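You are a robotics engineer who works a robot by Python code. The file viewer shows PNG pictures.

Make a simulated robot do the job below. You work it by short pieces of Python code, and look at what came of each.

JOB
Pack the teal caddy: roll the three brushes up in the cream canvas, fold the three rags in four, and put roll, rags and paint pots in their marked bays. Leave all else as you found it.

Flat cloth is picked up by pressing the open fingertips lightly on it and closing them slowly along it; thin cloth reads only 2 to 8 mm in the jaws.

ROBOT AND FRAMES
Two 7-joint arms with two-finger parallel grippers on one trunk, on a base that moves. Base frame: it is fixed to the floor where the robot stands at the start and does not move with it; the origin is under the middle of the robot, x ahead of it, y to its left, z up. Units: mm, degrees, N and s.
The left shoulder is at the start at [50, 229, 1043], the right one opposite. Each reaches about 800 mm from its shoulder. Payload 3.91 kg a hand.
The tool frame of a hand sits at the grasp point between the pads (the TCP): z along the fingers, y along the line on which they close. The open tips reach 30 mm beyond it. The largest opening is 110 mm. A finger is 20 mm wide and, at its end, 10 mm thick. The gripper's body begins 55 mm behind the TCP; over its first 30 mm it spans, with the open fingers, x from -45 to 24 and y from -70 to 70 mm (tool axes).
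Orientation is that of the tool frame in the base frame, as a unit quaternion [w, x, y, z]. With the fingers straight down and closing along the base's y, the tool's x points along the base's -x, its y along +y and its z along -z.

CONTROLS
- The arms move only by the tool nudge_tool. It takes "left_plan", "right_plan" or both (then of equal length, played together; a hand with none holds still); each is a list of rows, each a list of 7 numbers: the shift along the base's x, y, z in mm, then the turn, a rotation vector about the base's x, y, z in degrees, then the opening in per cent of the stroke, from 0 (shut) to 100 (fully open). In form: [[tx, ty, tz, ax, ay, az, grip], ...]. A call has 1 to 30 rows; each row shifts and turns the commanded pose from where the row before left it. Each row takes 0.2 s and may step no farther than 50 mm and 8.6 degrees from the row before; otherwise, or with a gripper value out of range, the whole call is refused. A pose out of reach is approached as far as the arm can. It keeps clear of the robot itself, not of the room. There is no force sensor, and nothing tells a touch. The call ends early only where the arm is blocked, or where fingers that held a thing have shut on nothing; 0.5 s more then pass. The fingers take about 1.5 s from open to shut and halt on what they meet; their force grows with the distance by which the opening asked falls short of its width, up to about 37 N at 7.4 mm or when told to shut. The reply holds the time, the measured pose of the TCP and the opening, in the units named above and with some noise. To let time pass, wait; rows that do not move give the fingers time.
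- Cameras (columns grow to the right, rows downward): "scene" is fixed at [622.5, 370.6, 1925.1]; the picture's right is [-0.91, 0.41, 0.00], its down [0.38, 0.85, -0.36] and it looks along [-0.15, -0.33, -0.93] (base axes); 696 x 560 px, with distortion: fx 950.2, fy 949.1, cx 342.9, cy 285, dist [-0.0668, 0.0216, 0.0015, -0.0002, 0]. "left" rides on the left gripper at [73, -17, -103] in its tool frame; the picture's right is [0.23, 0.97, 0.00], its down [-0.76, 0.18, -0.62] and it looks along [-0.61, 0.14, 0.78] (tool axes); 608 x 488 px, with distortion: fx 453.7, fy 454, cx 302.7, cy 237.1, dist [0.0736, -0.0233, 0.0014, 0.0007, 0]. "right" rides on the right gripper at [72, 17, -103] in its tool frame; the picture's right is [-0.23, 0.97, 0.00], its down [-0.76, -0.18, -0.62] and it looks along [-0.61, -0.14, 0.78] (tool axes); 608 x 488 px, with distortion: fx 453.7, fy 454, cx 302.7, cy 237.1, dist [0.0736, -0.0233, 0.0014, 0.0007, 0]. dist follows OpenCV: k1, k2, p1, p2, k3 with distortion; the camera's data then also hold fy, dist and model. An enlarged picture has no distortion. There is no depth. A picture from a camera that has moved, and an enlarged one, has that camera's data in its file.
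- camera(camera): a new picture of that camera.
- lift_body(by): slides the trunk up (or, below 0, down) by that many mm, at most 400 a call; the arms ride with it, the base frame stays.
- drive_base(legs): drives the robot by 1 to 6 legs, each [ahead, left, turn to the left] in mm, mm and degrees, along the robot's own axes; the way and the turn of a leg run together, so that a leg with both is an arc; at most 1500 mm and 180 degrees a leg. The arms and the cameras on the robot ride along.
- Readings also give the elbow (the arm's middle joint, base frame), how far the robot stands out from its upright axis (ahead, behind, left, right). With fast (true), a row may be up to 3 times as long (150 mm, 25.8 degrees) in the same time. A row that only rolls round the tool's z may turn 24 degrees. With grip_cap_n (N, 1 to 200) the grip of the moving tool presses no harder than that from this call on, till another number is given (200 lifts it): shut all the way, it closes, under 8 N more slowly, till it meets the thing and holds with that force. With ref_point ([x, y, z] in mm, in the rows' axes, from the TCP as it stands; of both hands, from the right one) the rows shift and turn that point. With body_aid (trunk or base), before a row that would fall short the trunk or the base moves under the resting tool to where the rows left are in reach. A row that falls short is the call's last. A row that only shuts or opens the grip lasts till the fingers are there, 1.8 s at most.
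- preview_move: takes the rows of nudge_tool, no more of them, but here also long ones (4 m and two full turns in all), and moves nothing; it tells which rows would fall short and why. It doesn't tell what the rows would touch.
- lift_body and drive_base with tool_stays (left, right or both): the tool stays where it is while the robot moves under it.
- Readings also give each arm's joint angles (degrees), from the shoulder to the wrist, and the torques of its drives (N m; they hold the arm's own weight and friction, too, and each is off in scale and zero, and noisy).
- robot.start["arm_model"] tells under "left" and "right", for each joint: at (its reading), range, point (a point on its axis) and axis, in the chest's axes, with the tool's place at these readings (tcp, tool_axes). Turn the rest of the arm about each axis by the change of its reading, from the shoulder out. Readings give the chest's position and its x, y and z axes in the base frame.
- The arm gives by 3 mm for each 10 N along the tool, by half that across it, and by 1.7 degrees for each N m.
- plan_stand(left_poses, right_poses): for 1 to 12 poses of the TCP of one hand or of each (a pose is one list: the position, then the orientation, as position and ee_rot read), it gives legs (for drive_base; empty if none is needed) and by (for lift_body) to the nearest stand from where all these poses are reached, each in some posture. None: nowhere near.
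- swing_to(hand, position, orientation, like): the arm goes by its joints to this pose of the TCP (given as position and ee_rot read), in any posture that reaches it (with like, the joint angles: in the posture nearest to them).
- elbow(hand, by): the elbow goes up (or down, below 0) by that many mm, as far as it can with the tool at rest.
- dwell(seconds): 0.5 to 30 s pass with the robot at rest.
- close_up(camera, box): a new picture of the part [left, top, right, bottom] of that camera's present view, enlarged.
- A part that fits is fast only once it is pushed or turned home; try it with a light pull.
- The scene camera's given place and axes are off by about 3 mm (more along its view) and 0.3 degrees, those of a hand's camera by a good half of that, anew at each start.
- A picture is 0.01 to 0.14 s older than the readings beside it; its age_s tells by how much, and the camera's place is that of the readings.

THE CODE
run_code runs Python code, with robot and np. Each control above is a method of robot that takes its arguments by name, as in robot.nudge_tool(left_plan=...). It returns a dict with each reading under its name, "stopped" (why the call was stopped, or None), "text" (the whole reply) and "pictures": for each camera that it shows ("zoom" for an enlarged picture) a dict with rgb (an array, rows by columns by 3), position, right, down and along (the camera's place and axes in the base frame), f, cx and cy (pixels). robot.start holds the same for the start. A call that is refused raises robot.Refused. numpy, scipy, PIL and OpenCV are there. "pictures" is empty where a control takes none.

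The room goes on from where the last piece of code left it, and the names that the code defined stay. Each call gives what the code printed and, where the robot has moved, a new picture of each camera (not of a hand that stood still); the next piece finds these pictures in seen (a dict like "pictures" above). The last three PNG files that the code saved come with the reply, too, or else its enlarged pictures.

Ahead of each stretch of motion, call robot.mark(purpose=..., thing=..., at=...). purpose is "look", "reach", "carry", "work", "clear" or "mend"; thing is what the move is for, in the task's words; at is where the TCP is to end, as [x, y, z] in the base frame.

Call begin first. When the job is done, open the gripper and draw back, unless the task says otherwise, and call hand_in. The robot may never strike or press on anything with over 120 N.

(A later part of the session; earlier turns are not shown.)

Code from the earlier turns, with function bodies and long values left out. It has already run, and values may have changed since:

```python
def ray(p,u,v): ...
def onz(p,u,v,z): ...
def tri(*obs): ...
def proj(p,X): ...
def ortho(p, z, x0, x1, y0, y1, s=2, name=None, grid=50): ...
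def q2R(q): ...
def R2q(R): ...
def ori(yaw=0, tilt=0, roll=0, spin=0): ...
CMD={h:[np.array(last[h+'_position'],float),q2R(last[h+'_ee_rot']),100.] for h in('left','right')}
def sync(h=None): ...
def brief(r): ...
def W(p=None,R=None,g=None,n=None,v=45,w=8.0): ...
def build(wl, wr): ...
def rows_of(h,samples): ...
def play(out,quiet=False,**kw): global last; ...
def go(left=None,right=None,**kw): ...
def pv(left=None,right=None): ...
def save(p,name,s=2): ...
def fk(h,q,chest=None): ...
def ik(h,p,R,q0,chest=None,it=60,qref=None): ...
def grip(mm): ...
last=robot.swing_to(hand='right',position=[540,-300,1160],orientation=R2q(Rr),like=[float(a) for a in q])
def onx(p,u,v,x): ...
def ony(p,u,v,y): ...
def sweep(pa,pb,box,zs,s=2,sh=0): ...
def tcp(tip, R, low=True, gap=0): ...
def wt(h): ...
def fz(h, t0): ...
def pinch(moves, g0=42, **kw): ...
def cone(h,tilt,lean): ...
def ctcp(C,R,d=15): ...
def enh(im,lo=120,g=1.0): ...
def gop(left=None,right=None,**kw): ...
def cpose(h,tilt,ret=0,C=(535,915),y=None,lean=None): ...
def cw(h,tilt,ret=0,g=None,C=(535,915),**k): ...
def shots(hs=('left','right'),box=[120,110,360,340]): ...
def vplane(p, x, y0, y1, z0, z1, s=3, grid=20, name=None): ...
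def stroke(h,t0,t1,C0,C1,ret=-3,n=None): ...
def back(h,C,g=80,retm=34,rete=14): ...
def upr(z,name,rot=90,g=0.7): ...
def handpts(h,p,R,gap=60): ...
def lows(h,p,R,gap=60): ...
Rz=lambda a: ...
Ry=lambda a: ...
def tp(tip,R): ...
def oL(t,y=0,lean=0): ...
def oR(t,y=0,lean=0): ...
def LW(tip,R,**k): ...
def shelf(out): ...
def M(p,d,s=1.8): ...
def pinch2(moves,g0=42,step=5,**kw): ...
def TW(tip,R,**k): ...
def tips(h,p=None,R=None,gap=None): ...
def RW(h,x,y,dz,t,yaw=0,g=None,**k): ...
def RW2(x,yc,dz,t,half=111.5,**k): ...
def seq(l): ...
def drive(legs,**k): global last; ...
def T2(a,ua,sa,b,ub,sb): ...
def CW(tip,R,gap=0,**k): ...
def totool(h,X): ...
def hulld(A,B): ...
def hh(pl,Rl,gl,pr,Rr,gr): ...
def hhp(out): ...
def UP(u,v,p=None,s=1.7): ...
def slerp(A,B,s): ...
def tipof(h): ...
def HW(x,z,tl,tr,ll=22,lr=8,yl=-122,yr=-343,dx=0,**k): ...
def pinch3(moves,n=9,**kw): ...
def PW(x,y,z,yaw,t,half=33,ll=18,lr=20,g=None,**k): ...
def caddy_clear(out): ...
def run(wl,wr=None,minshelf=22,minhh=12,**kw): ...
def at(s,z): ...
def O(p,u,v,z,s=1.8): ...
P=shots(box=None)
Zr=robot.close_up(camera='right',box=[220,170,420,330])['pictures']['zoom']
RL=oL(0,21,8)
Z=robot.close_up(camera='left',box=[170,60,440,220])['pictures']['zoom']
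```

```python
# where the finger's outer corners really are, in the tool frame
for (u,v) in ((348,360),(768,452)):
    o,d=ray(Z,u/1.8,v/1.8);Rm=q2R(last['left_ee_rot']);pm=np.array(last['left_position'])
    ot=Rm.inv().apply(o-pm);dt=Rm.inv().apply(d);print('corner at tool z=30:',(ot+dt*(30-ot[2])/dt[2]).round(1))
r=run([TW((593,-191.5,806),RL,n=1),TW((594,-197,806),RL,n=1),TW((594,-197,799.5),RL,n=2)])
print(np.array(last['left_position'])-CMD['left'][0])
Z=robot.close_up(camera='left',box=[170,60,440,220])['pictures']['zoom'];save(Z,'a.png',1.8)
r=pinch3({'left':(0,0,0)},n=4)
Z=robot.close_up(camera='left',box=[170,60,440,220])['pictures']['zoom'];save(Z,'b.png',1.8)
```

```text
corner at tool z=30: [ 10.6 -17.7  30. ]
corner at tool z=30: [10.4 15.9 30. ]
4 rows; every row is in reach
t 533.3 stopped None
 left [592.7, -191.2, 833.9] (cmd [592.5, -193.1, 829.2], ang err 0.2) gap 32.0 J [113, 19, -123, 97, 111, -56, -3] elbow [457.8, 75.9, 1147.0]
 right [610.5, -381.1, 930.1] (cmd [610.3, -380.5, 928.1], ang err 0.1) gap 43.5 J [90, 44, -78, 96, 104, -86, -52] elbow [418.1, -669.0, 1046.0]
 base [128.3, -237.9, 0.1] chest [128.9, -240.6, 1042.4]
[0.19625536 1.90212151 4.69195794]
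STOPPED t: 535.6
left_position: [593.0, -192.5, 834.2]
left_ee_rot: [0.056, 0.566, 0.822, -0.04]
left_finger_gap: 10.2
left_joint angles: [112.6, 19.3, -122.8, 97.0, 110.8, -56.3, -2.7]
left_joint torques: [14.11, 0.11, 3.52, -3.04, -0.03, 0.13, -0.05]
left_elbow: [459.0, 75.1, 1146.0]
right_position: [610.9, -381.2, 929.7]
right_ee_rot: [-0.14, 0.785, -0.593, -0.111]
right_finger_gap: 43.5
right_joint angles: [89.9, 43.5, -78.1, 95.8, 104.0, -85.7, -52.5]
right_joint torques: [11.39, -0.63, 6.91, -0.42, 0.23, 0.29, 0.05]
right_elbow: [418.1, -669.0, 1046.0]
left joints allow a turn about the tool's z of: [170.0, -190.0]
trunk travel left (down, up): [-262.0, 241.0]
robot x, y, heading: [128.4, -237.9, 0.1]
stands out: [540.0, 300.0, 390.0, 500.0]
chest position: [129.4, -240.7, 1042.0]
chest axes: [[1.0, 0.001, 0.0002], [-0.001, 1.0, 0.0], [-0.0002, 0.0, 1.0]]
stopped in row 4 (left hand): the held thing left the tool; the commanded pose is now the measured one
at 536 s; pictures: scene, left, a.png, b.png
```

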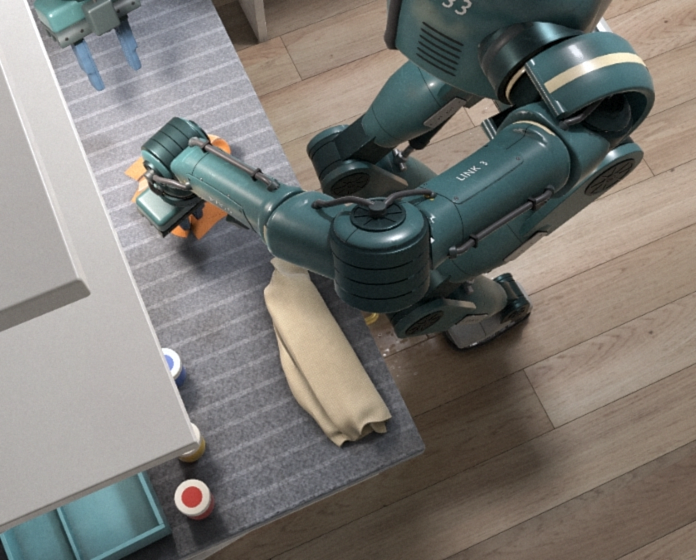

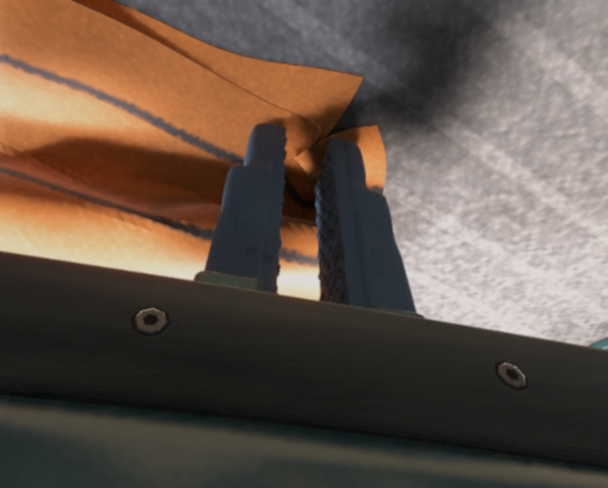

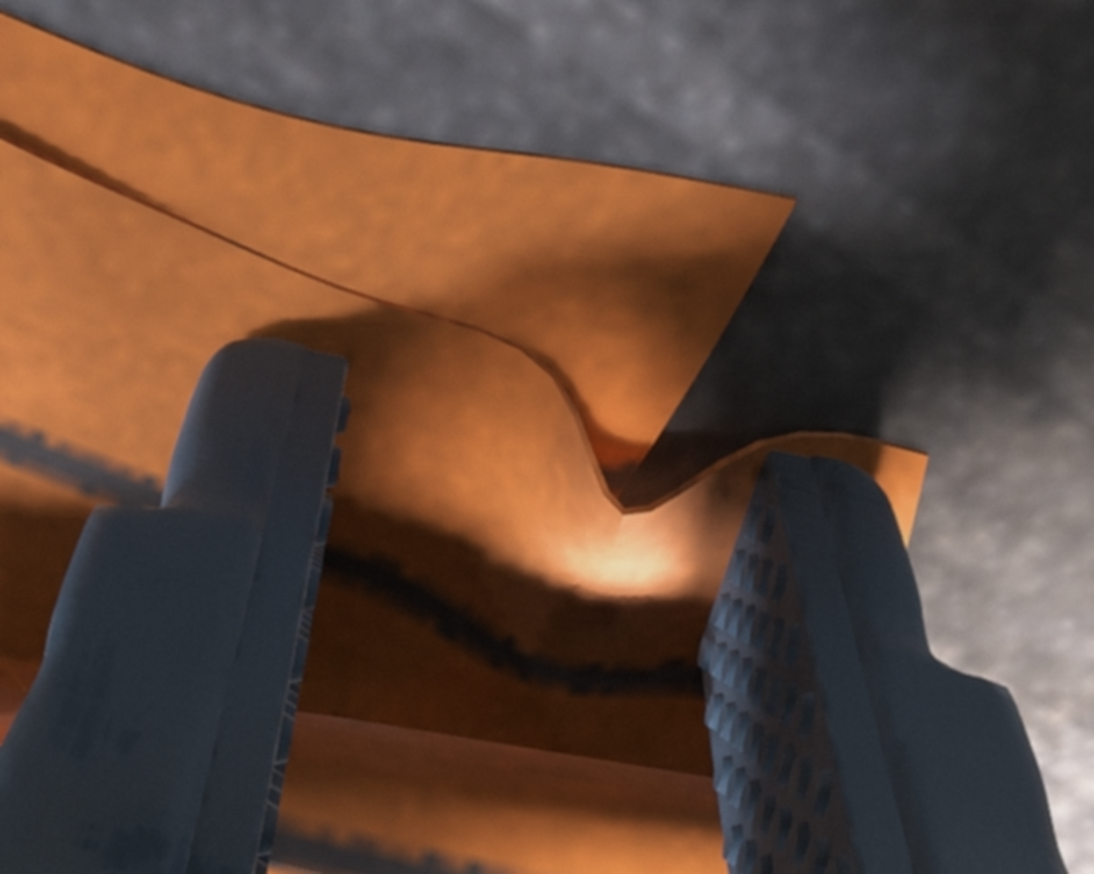

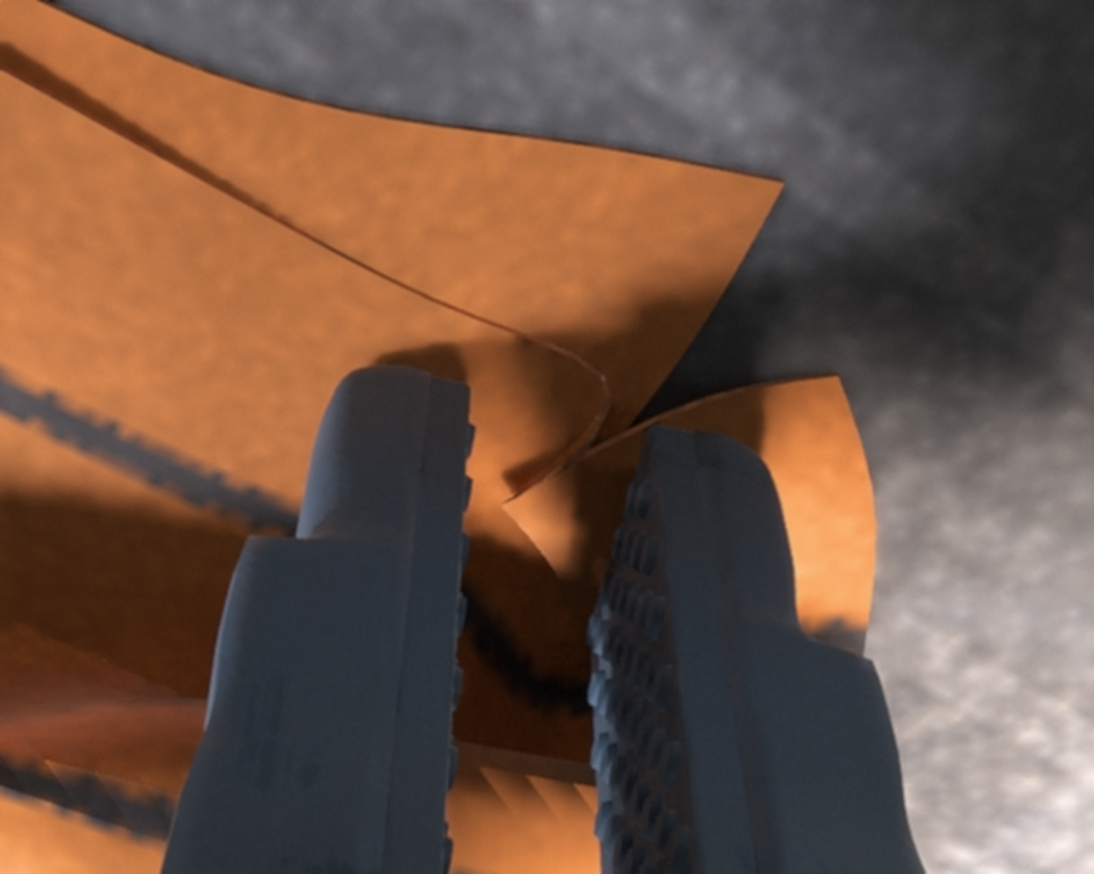

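```python
CMD['left'][2]=grip(10)
p0=CMD['left'][0].copy()
r=play({'left':[(p0+[0,0,-3.5],CMD['left'][1],grip(10)),(p0+[0,0,-3.5],CMD['left'][1],0),(p0+[0,0,-3.5],CMD['left'][1],0)]})
Z=robot.close_up(camera='left',box=[170,60,440,220])['pictures']['zoom'];save(Z,'b.png',1.8)
```

```text
t 541.1 stopped None
 left [593.8, -192.4, 833.8] (cmd [593.0, -192.5, 830.7], ang err 0.3) gap 1.7 J [112, 19, -123, 97, 110, -56, -2] elbow [459.0, 75.1, 1146.0]
 right [610.6, -381.1, 929.8] (cmd [610.9, -381.2, 929.7], ang err 0.0) gap 43.5 J [90, 44, -78, 96, 104, -86, -52] elbow [418.1, -669.0, 1046.0]
 base [128.3, -237.9, 0.1] chest [129.1, -240.7, 1042.2]
at 541 s; pictures: scene, left, b.png
```

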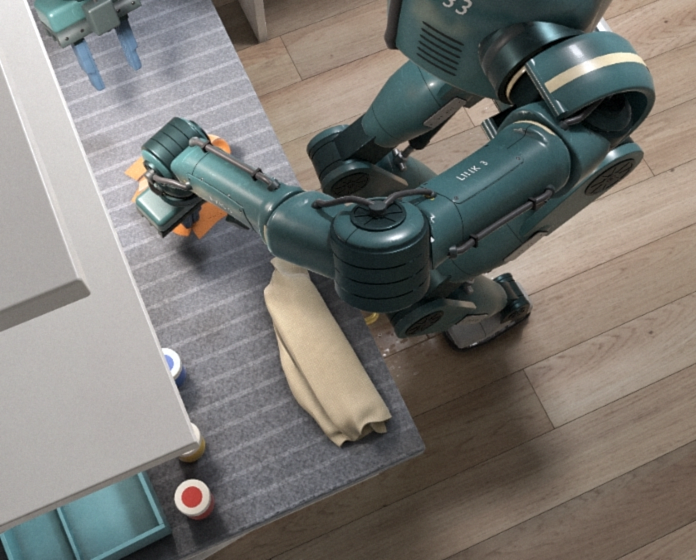

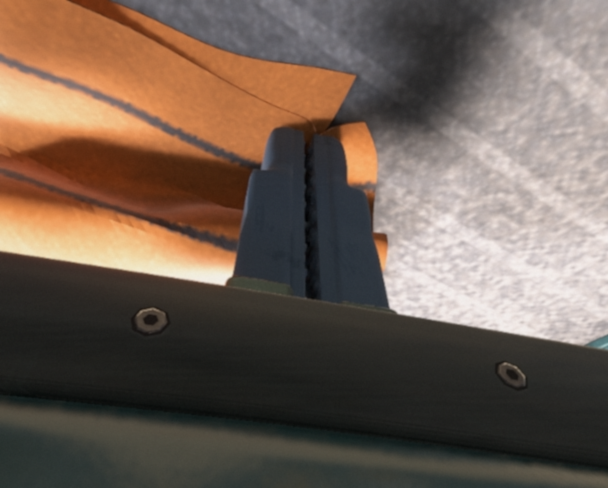

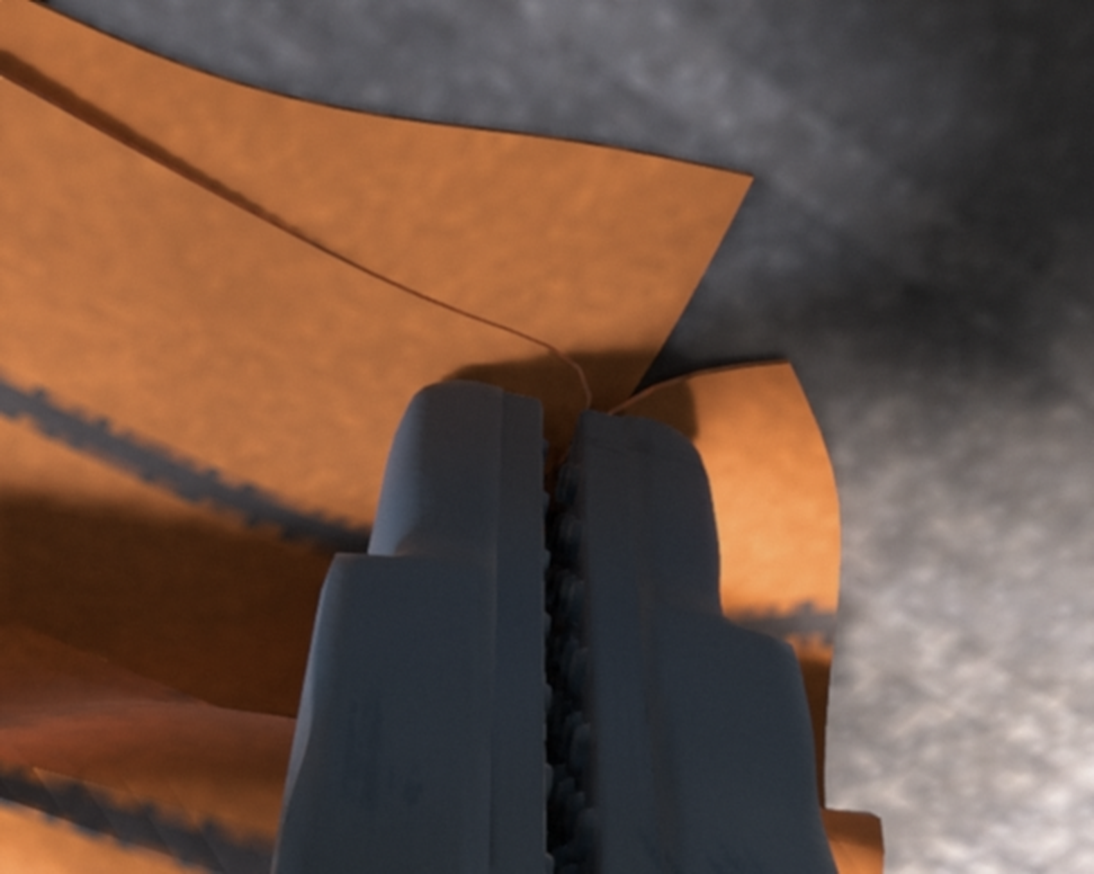

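```python
robot.mark(purpose='mend',thing='orange rag (draw the ruck out)',at=[583,-85,890])
r=run([TW((593,-190,830),RL,v=15),TW((590,-150,855),oL(0,18,14),v=25),TW((586,-95,865),oL(0,15,20),v=25)])
P=shots(box=[120,90,360,330])
```

```text
7 rows; every row is in reach
t 543.0 stopped None
 left [583.5, -86.0, 892.5] (cmd [583.3, -85.1, 893.2], ang err 0.1) gap 1.0 J [118, 47, -120, 109, 114, -57, -24] elbow [381.1, 203.8, 1138.9]
 right [610.9, -381.3, 929.5] (cmd [610.9, -381.2, 929.7], ang err 0.2) gap 43.5 J [90, 44, -78, 96, 104, -86, -52] elbow [418.1, -669.0, 1046.0]
 base [128.3, -237.9, 0.1] chest [129.6, -240.9, 1042.4]
at 543 s; pictures: scene, left, a.png, b.png, c.png
```

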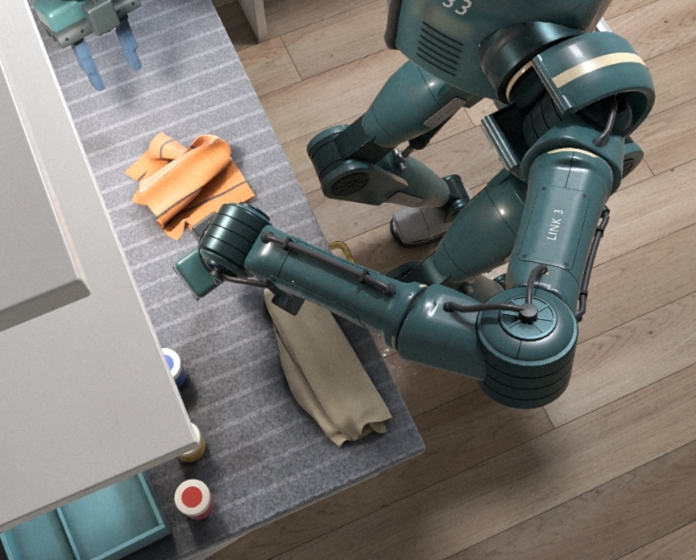

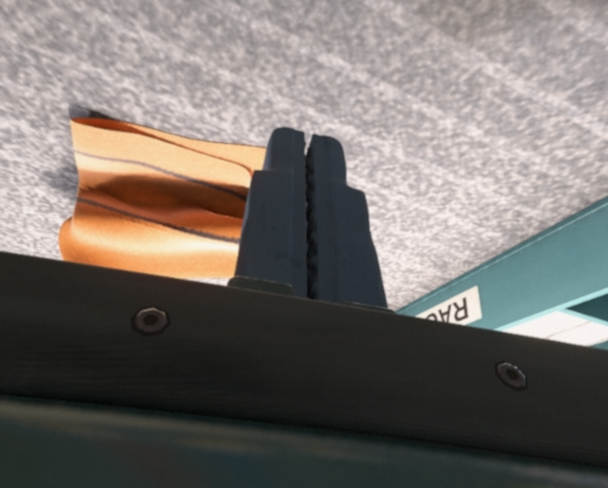

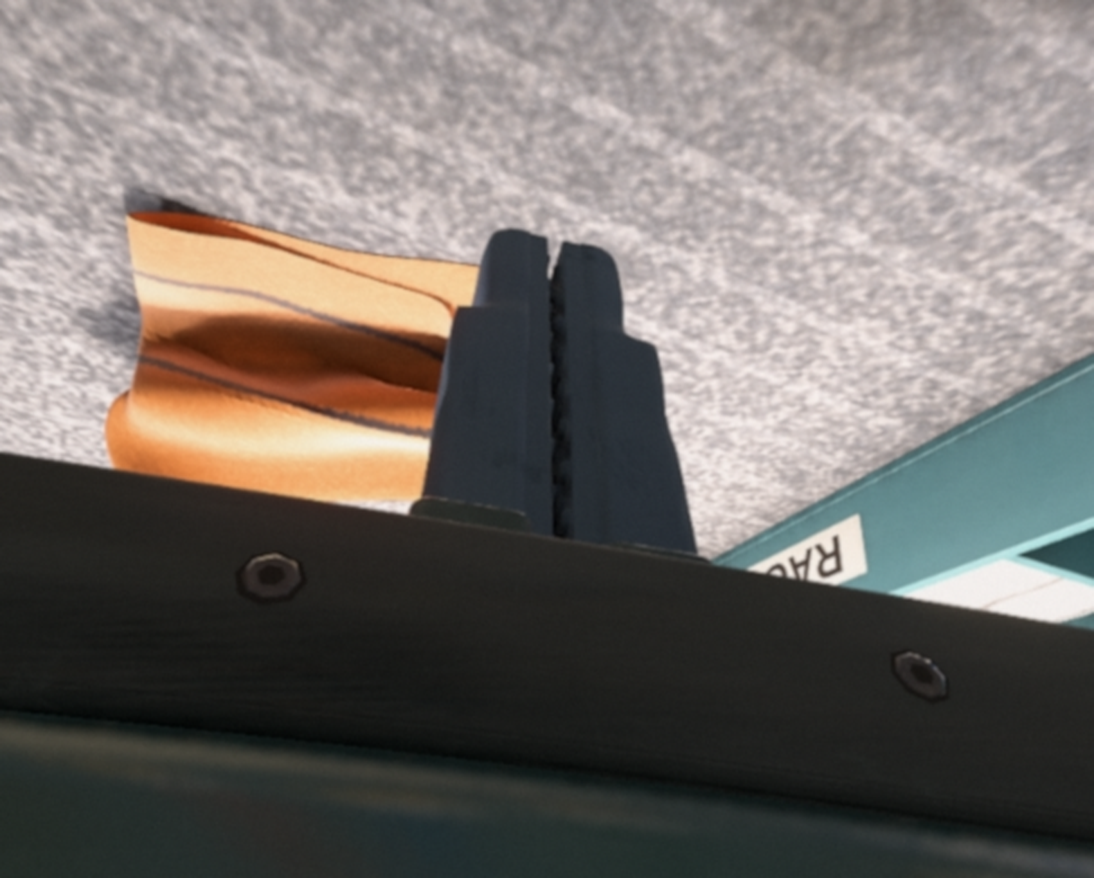

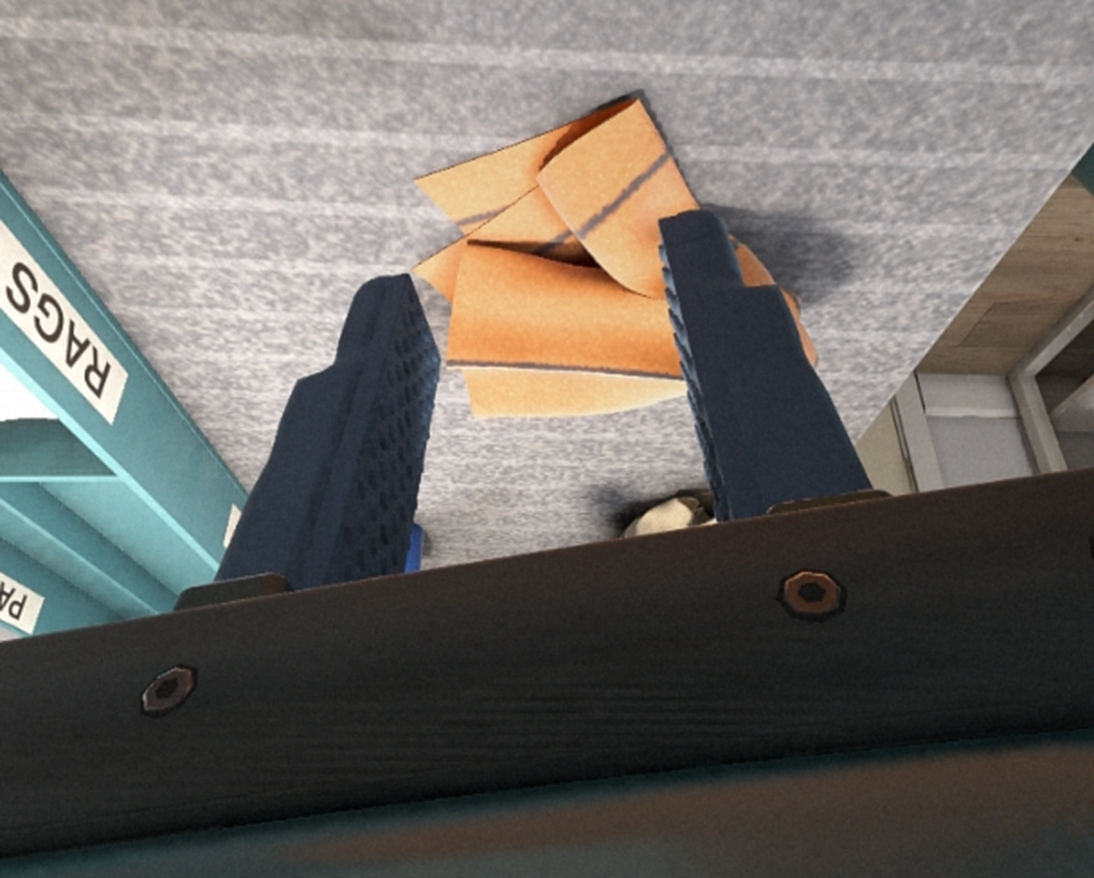

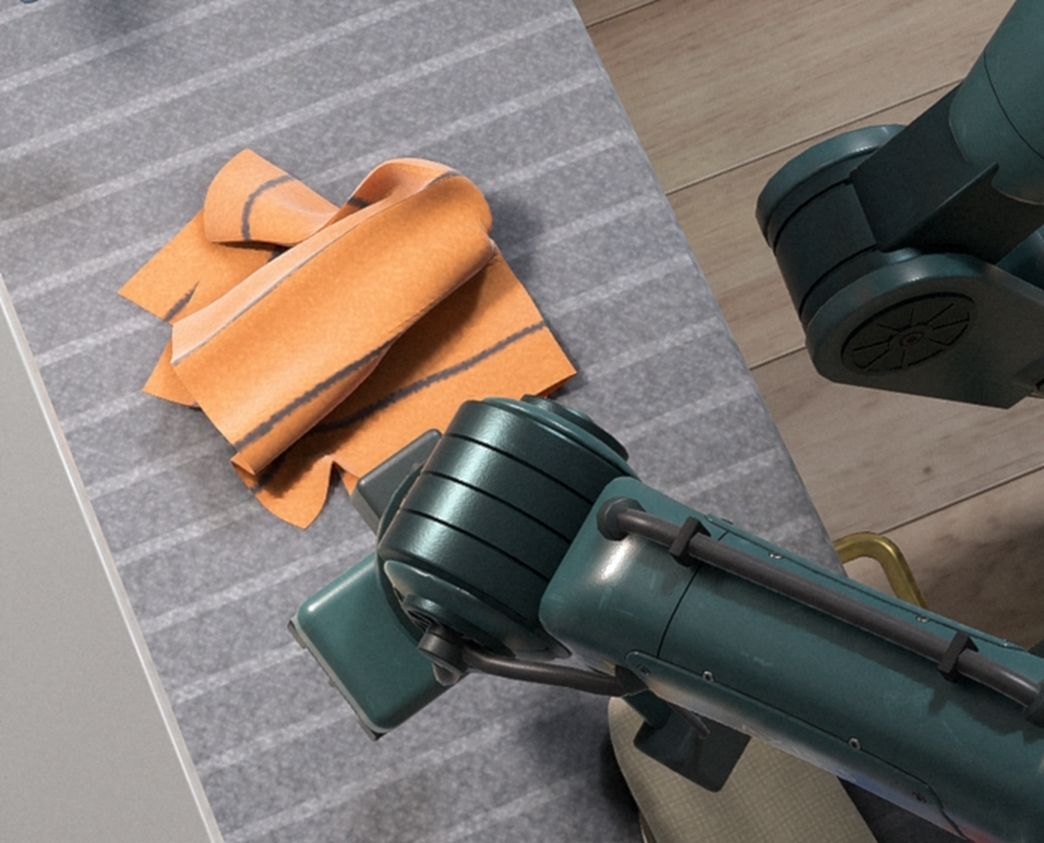

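```python
ZS=robot.close_up(camera='scene',box=[125,150,225,250])['pictures']['zoom'];save(ZS,'a.png',1.5)
ZR=robot.close_up(camera='right',box=[215,110,375,250])['pictures']['zoom'];save(ZR,'b.png',1.6)
print('stripe3',T2(P['z'],(176,362),1.5,P['right'],(448,363),1.8))
print('P4',T2(P['z'],(172,323),1.5,P['right'],(468,242),1.8))
print('B',T2(P['z'],(143,390),1.5,P['right'],(412,272),1.8))
print('shoulder',T2(P['z'],(235,450),1.5,P['right'],(472,416),1.8))
print('A',O(P['z'],305,527,802,1.5))
```

```text
stripe3 (array([ 639.2, -237.9,  825.9]), [0.9, 0.9])
P4 (array([ 633.9, -270.3,  796.4]), [0.7, 0.7])
B (array([ 654.6, -249.8,  793.3]), [0.5, 0.5])
shoulder (array([ 631.6, -196.6,  823.3]), [1.0, 1.0])
A [ 617.7931207  -167.43720004  802.        ]
at 543 s; pictures: a.png, b.png
```

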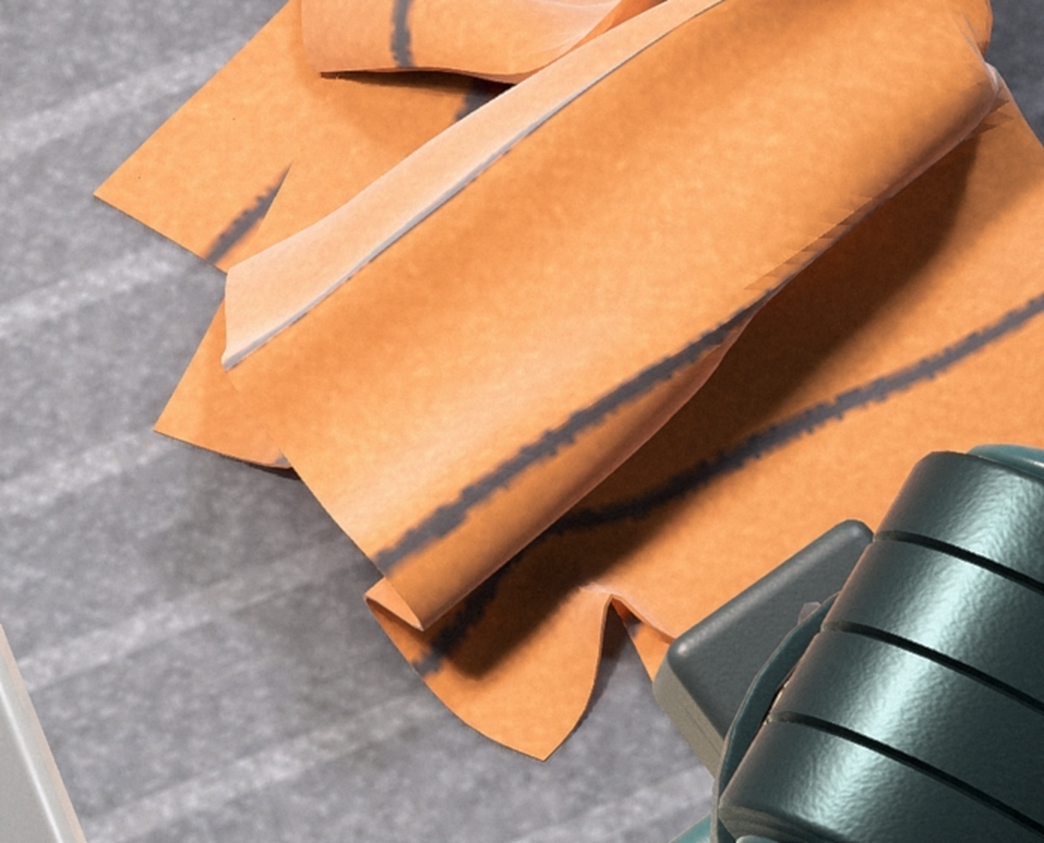

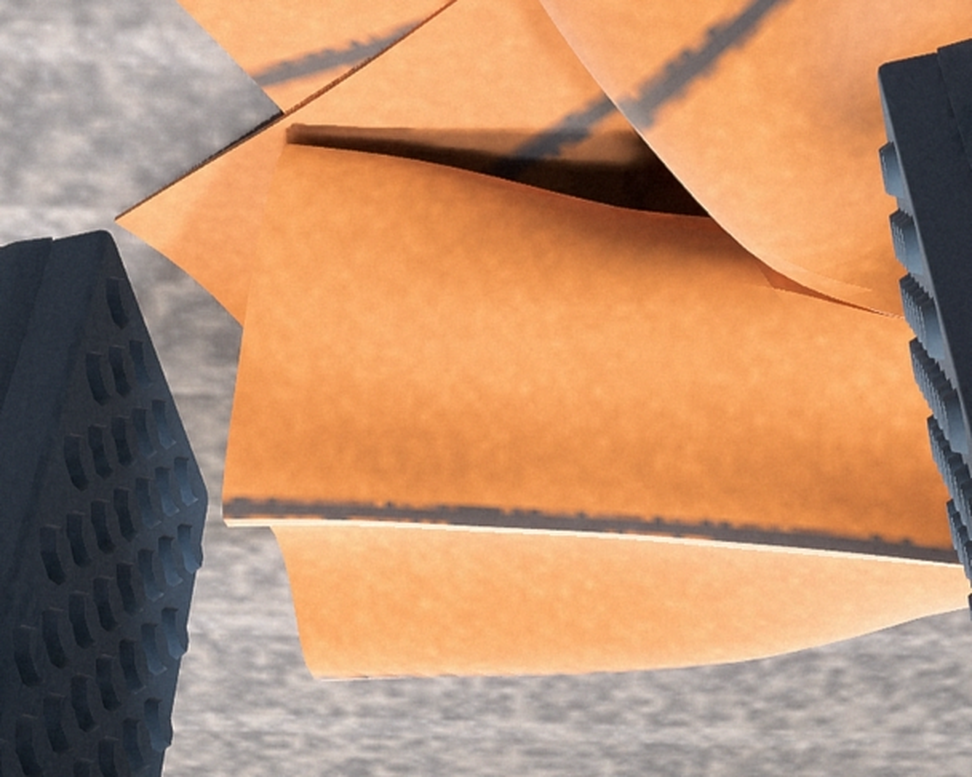

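```python
RG=oL(0,100,0)
robot.mark(purpose='mend',thing='orange rag (by the ruck)',at=[621,-206,842])
r=run([TW((610,-170,872),oL(0,75,5),g=grip(50),v=30),TW((621,-206,850),RG,v=25),TW((621,-206,813),RG,v=15)])
Z=robot.camera(camera='left')['pictures']['left'];save(Z,'a.png',1.8)
Zr=robot.close_up(camera='right',box=[200,120,400,280])['pictures']['zoom'];save(Zr,'b.png',1.6)
```

```text
15 rows; every row is in reach
t 546.4 stopped None
 left [621.2, -206.4, 842.3] (cmd [621.0, -206.0, 843.0], ang err 0.1) gap 50.0 J [114, 8, -127, 83, 121, -63, 69] elbow [466.0, 19.0, 1157.9]
 right [610.9, -381.2, 929.6] (cmd [610.9, -381.2, 929.7], ang err 0.2) gap 43.5 J [90, 44, -78, 96, 104, -86, -52] elbow [418.1, -669.0, 1046.0]
 base [128.3, -237.9, 0.1] chest [129.5, -240.8, 1042.2]
at 546 s; pictures: scene, left, a.png, b.png
```

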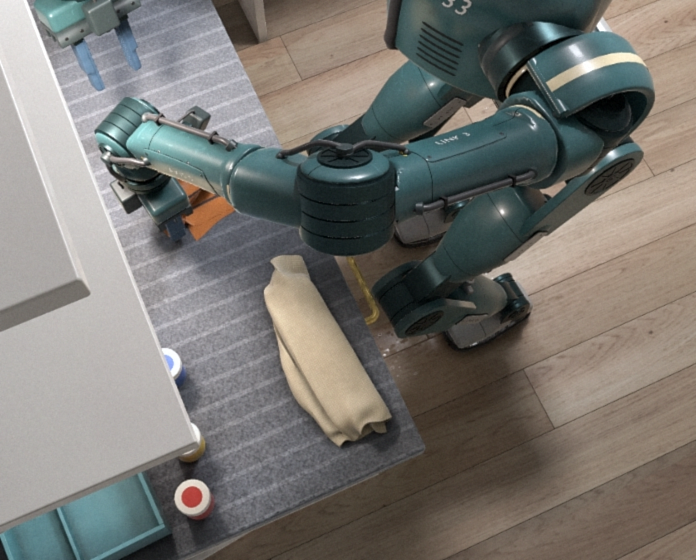

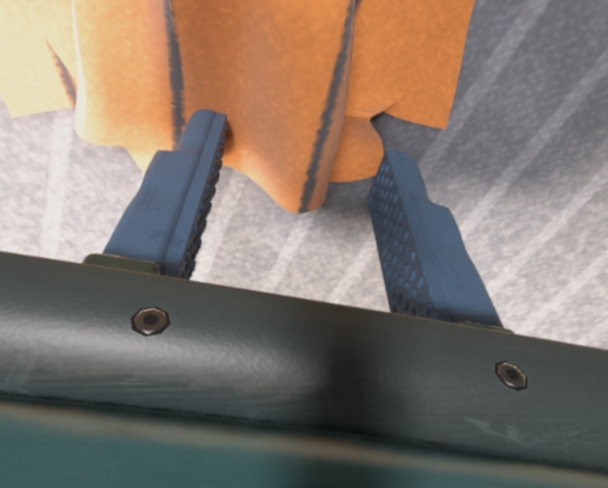

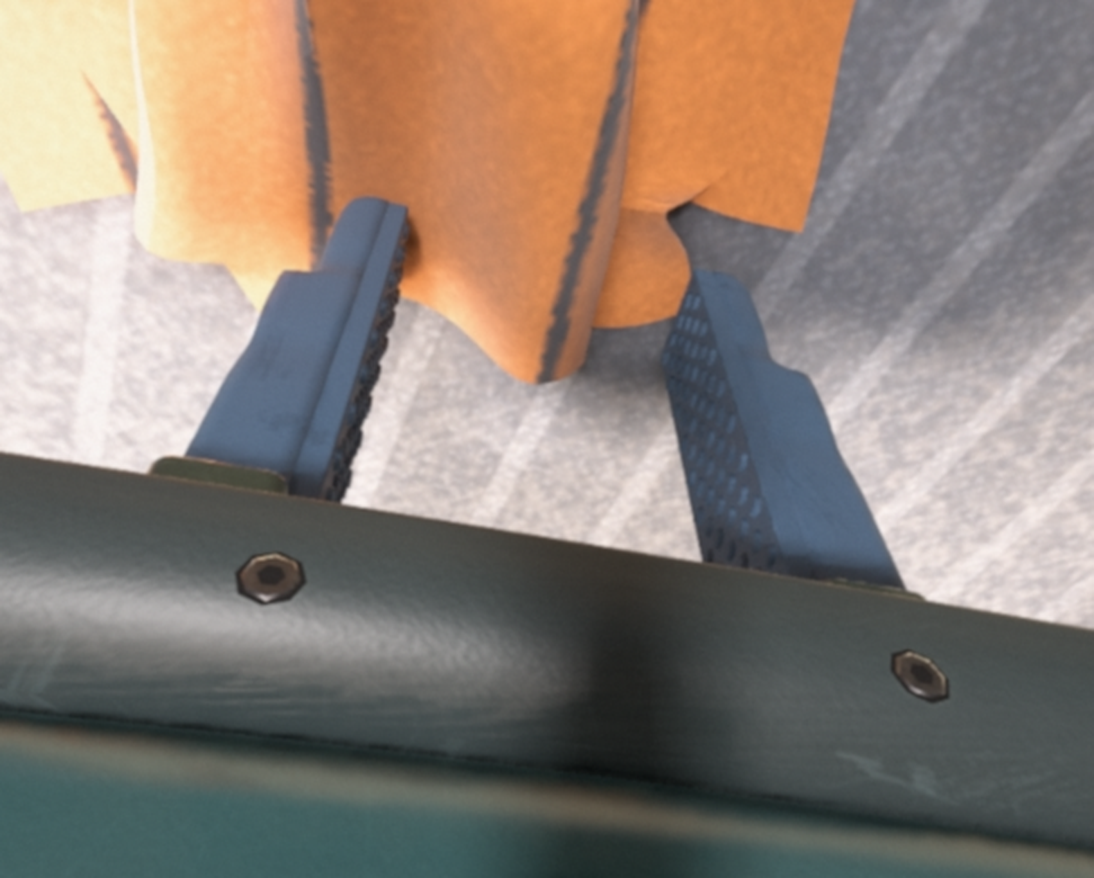

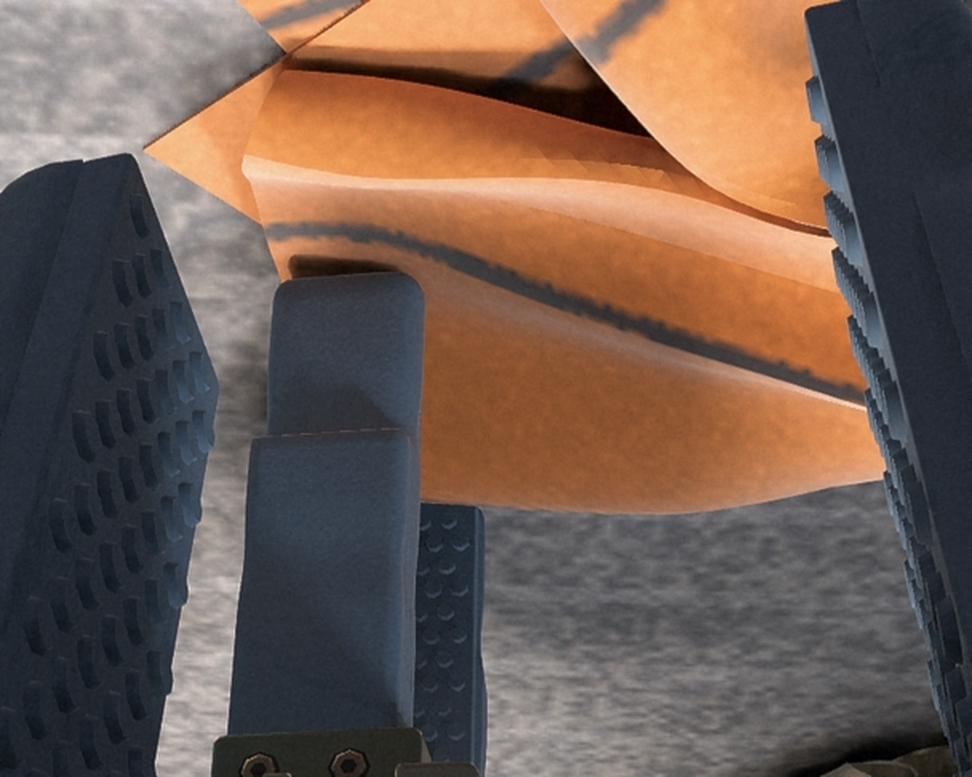

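```python
p0,R0_,g0=CMD['left']
r=play({'left':[(p0+[-2,0,-1.5],R0_,grip(40)),(p0+[-4,0,-3],R0_,grip(28)),(p0+[-4,0,-3],R0_,0)]})
if last['left_finger_gap']>1.9:
    robot.mark(purpose='mend',thing='orange rag (hang it)',at=[580,-170,1075])
    wl=[TW((615,-208,870),oL(0,95,0),v=22),TW((605,-200,960),oL(10,50,10),v=22),TW((590,-180,1050),oL(30,0,20),v=22)]
    wr=[TW((608,-378,902),oR(5,12,25)),TW((600,-385,912),oR(5,6,38)),TW((590,-385,925),oR(5,0,52))]
    r=run(wl,wr)
    P=shots(box=[120,90,360,330])
```

```text
t 552.2 stopped None
 left [617.4, -206.1, 839.4] (cmd [617.0, -206.0, 840.0], ang err 0.2) gap 2.7 J [114, 9, -127, 84, 120, -63, 70] elbow [466.1, 19.9, 1158.0]
 right [610.9, -381.2, 929.6] (cmd [610.9, -381.2, 929.7], ang err 0.2) gap 43.5 J [90, 44, -78, 96, 104, -86, -52] elbow [418.1, -669.0, 1046.0]
 base [128.3, -237.9, 0.1] chest [129.5, -240.8, 1042.2]
17 rows; every row is in reach
t 556.1 stopped None
 left [576.3, -169.6, 1074.0] (cmd [575.9, -169.7, 1074.4], ang err 0.2) gap 2.7 J [134, 39, -105, 113, 105, -62, -21] elbow [365.0, 169.8, 1212.0]
 right [588.9, -408.6, 943.0] (cmd [588.4, -408.6, 943.4], ang err 0.1) gap 43.5 J [74, 61, -66, 103, 124, -65, -58] elbow [341.0, -732.9, 1005.0]
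 base [128.3, -237.9, 0.1] chest [129.6, -240.9, 1042.0]
at 557 s; pictures: scene, right, left, a.png, b.png, c.png
```

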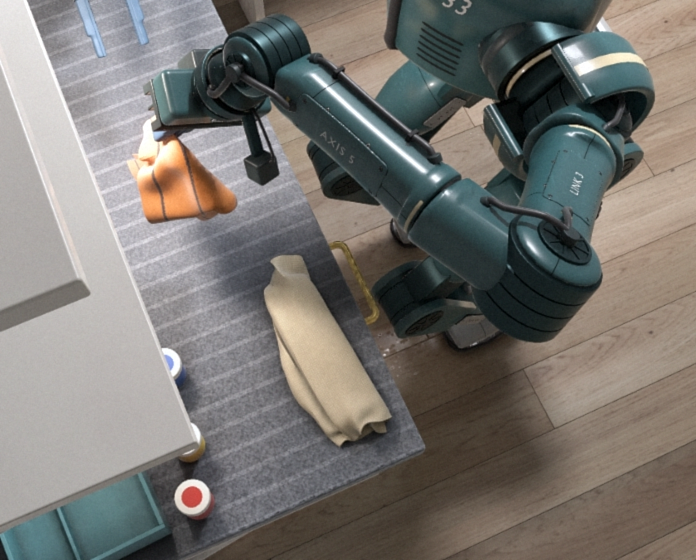

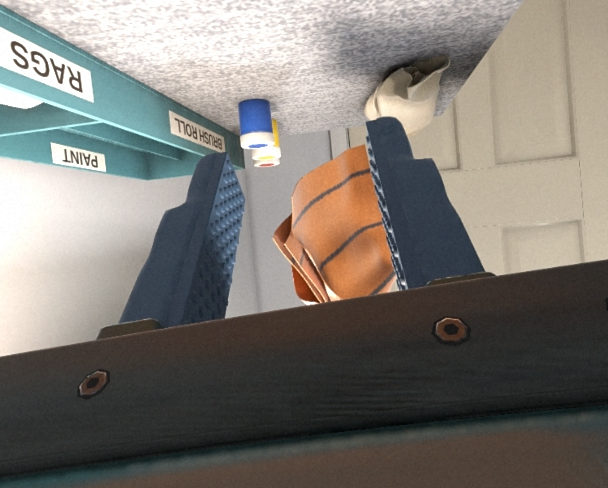

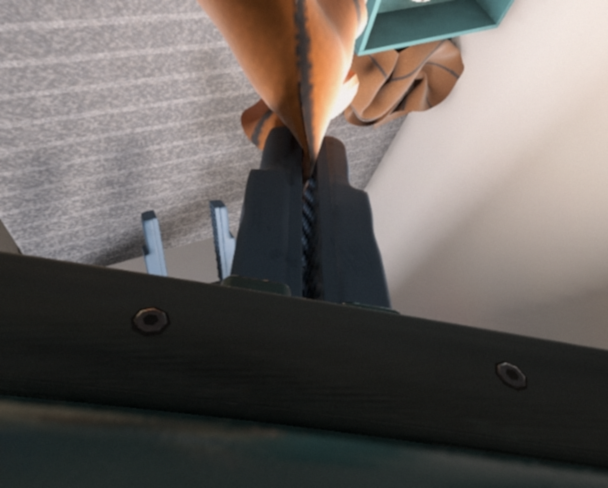

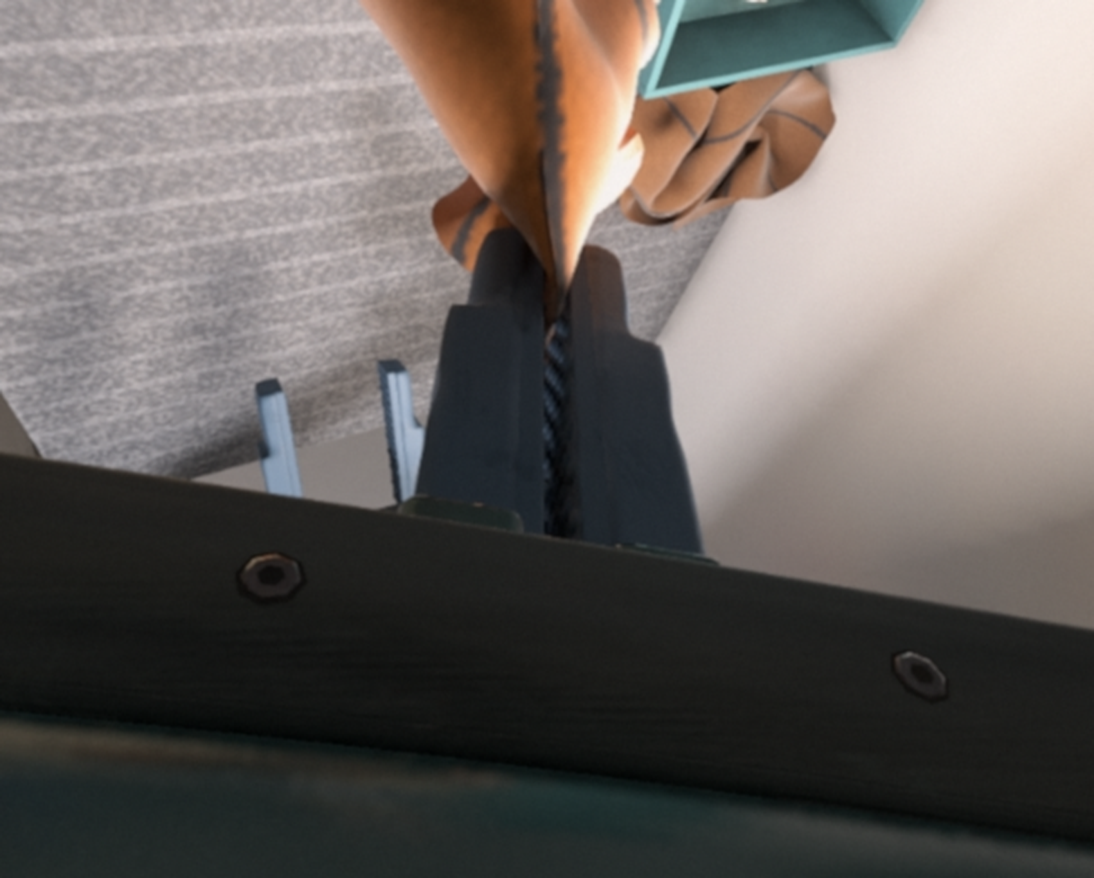

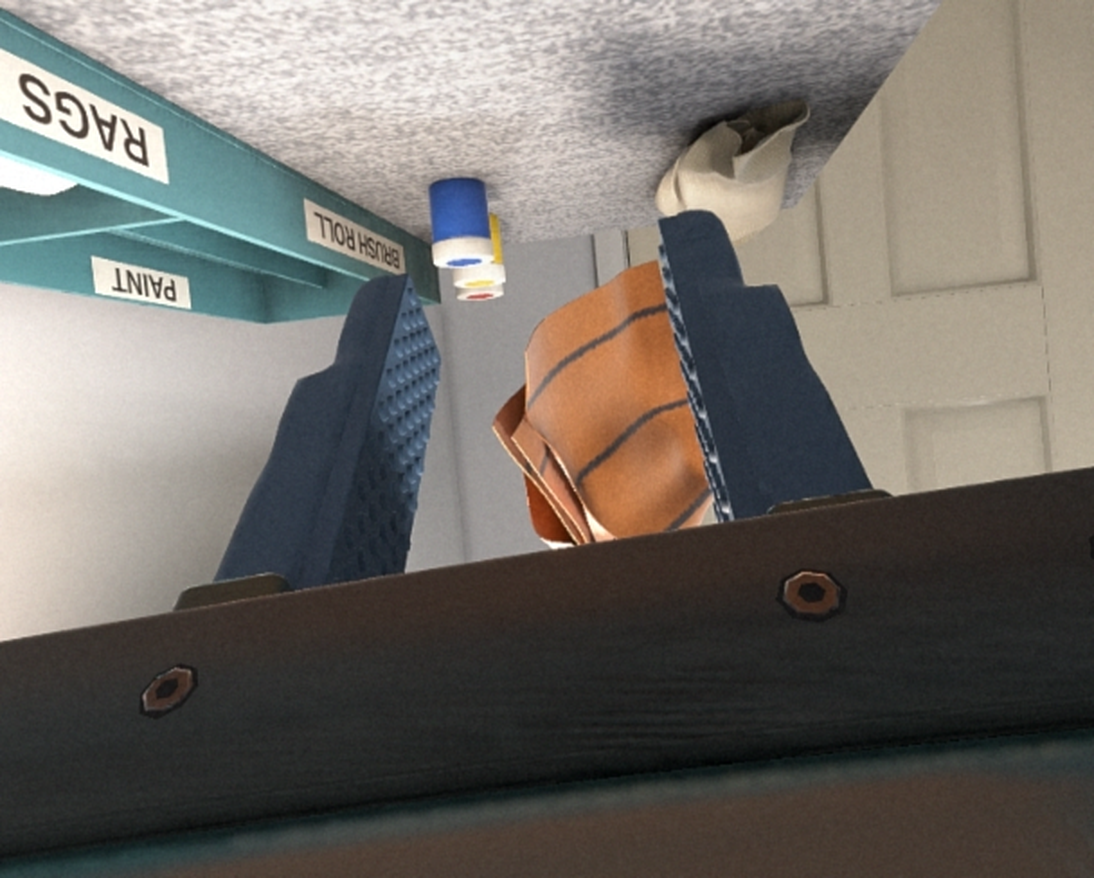

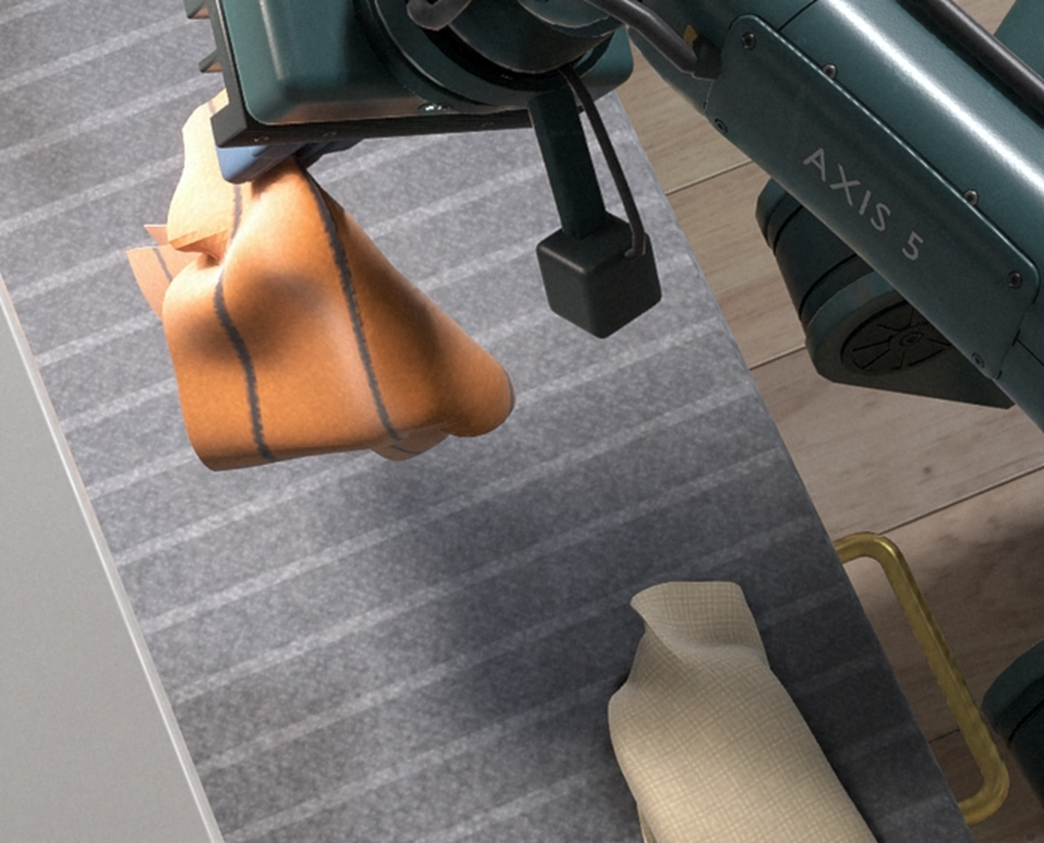

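```python
ZR=robot.close_up(camera='right',box=[245,130,445,320])['pictures']['zoom'];upr(ZR,'a.png',180,0.8)
ZS=robot.close_up(camera='scene',box=[115,100,255,240])['pictures']['zoom'];save(ZS,'b.png',1.5)
ZL=robot.close_up(camera='left',box=[180,0,420,190])['pictures']['zoom'];upr(ZL,'c.png',180,0.8)
print(ZR['rgb'].shape,ZL['rgb'].shape)
```

```text
(486, 608, 3) (486, 608, 3)
at 557 s; pictures: a.png, b.png, c.png
```

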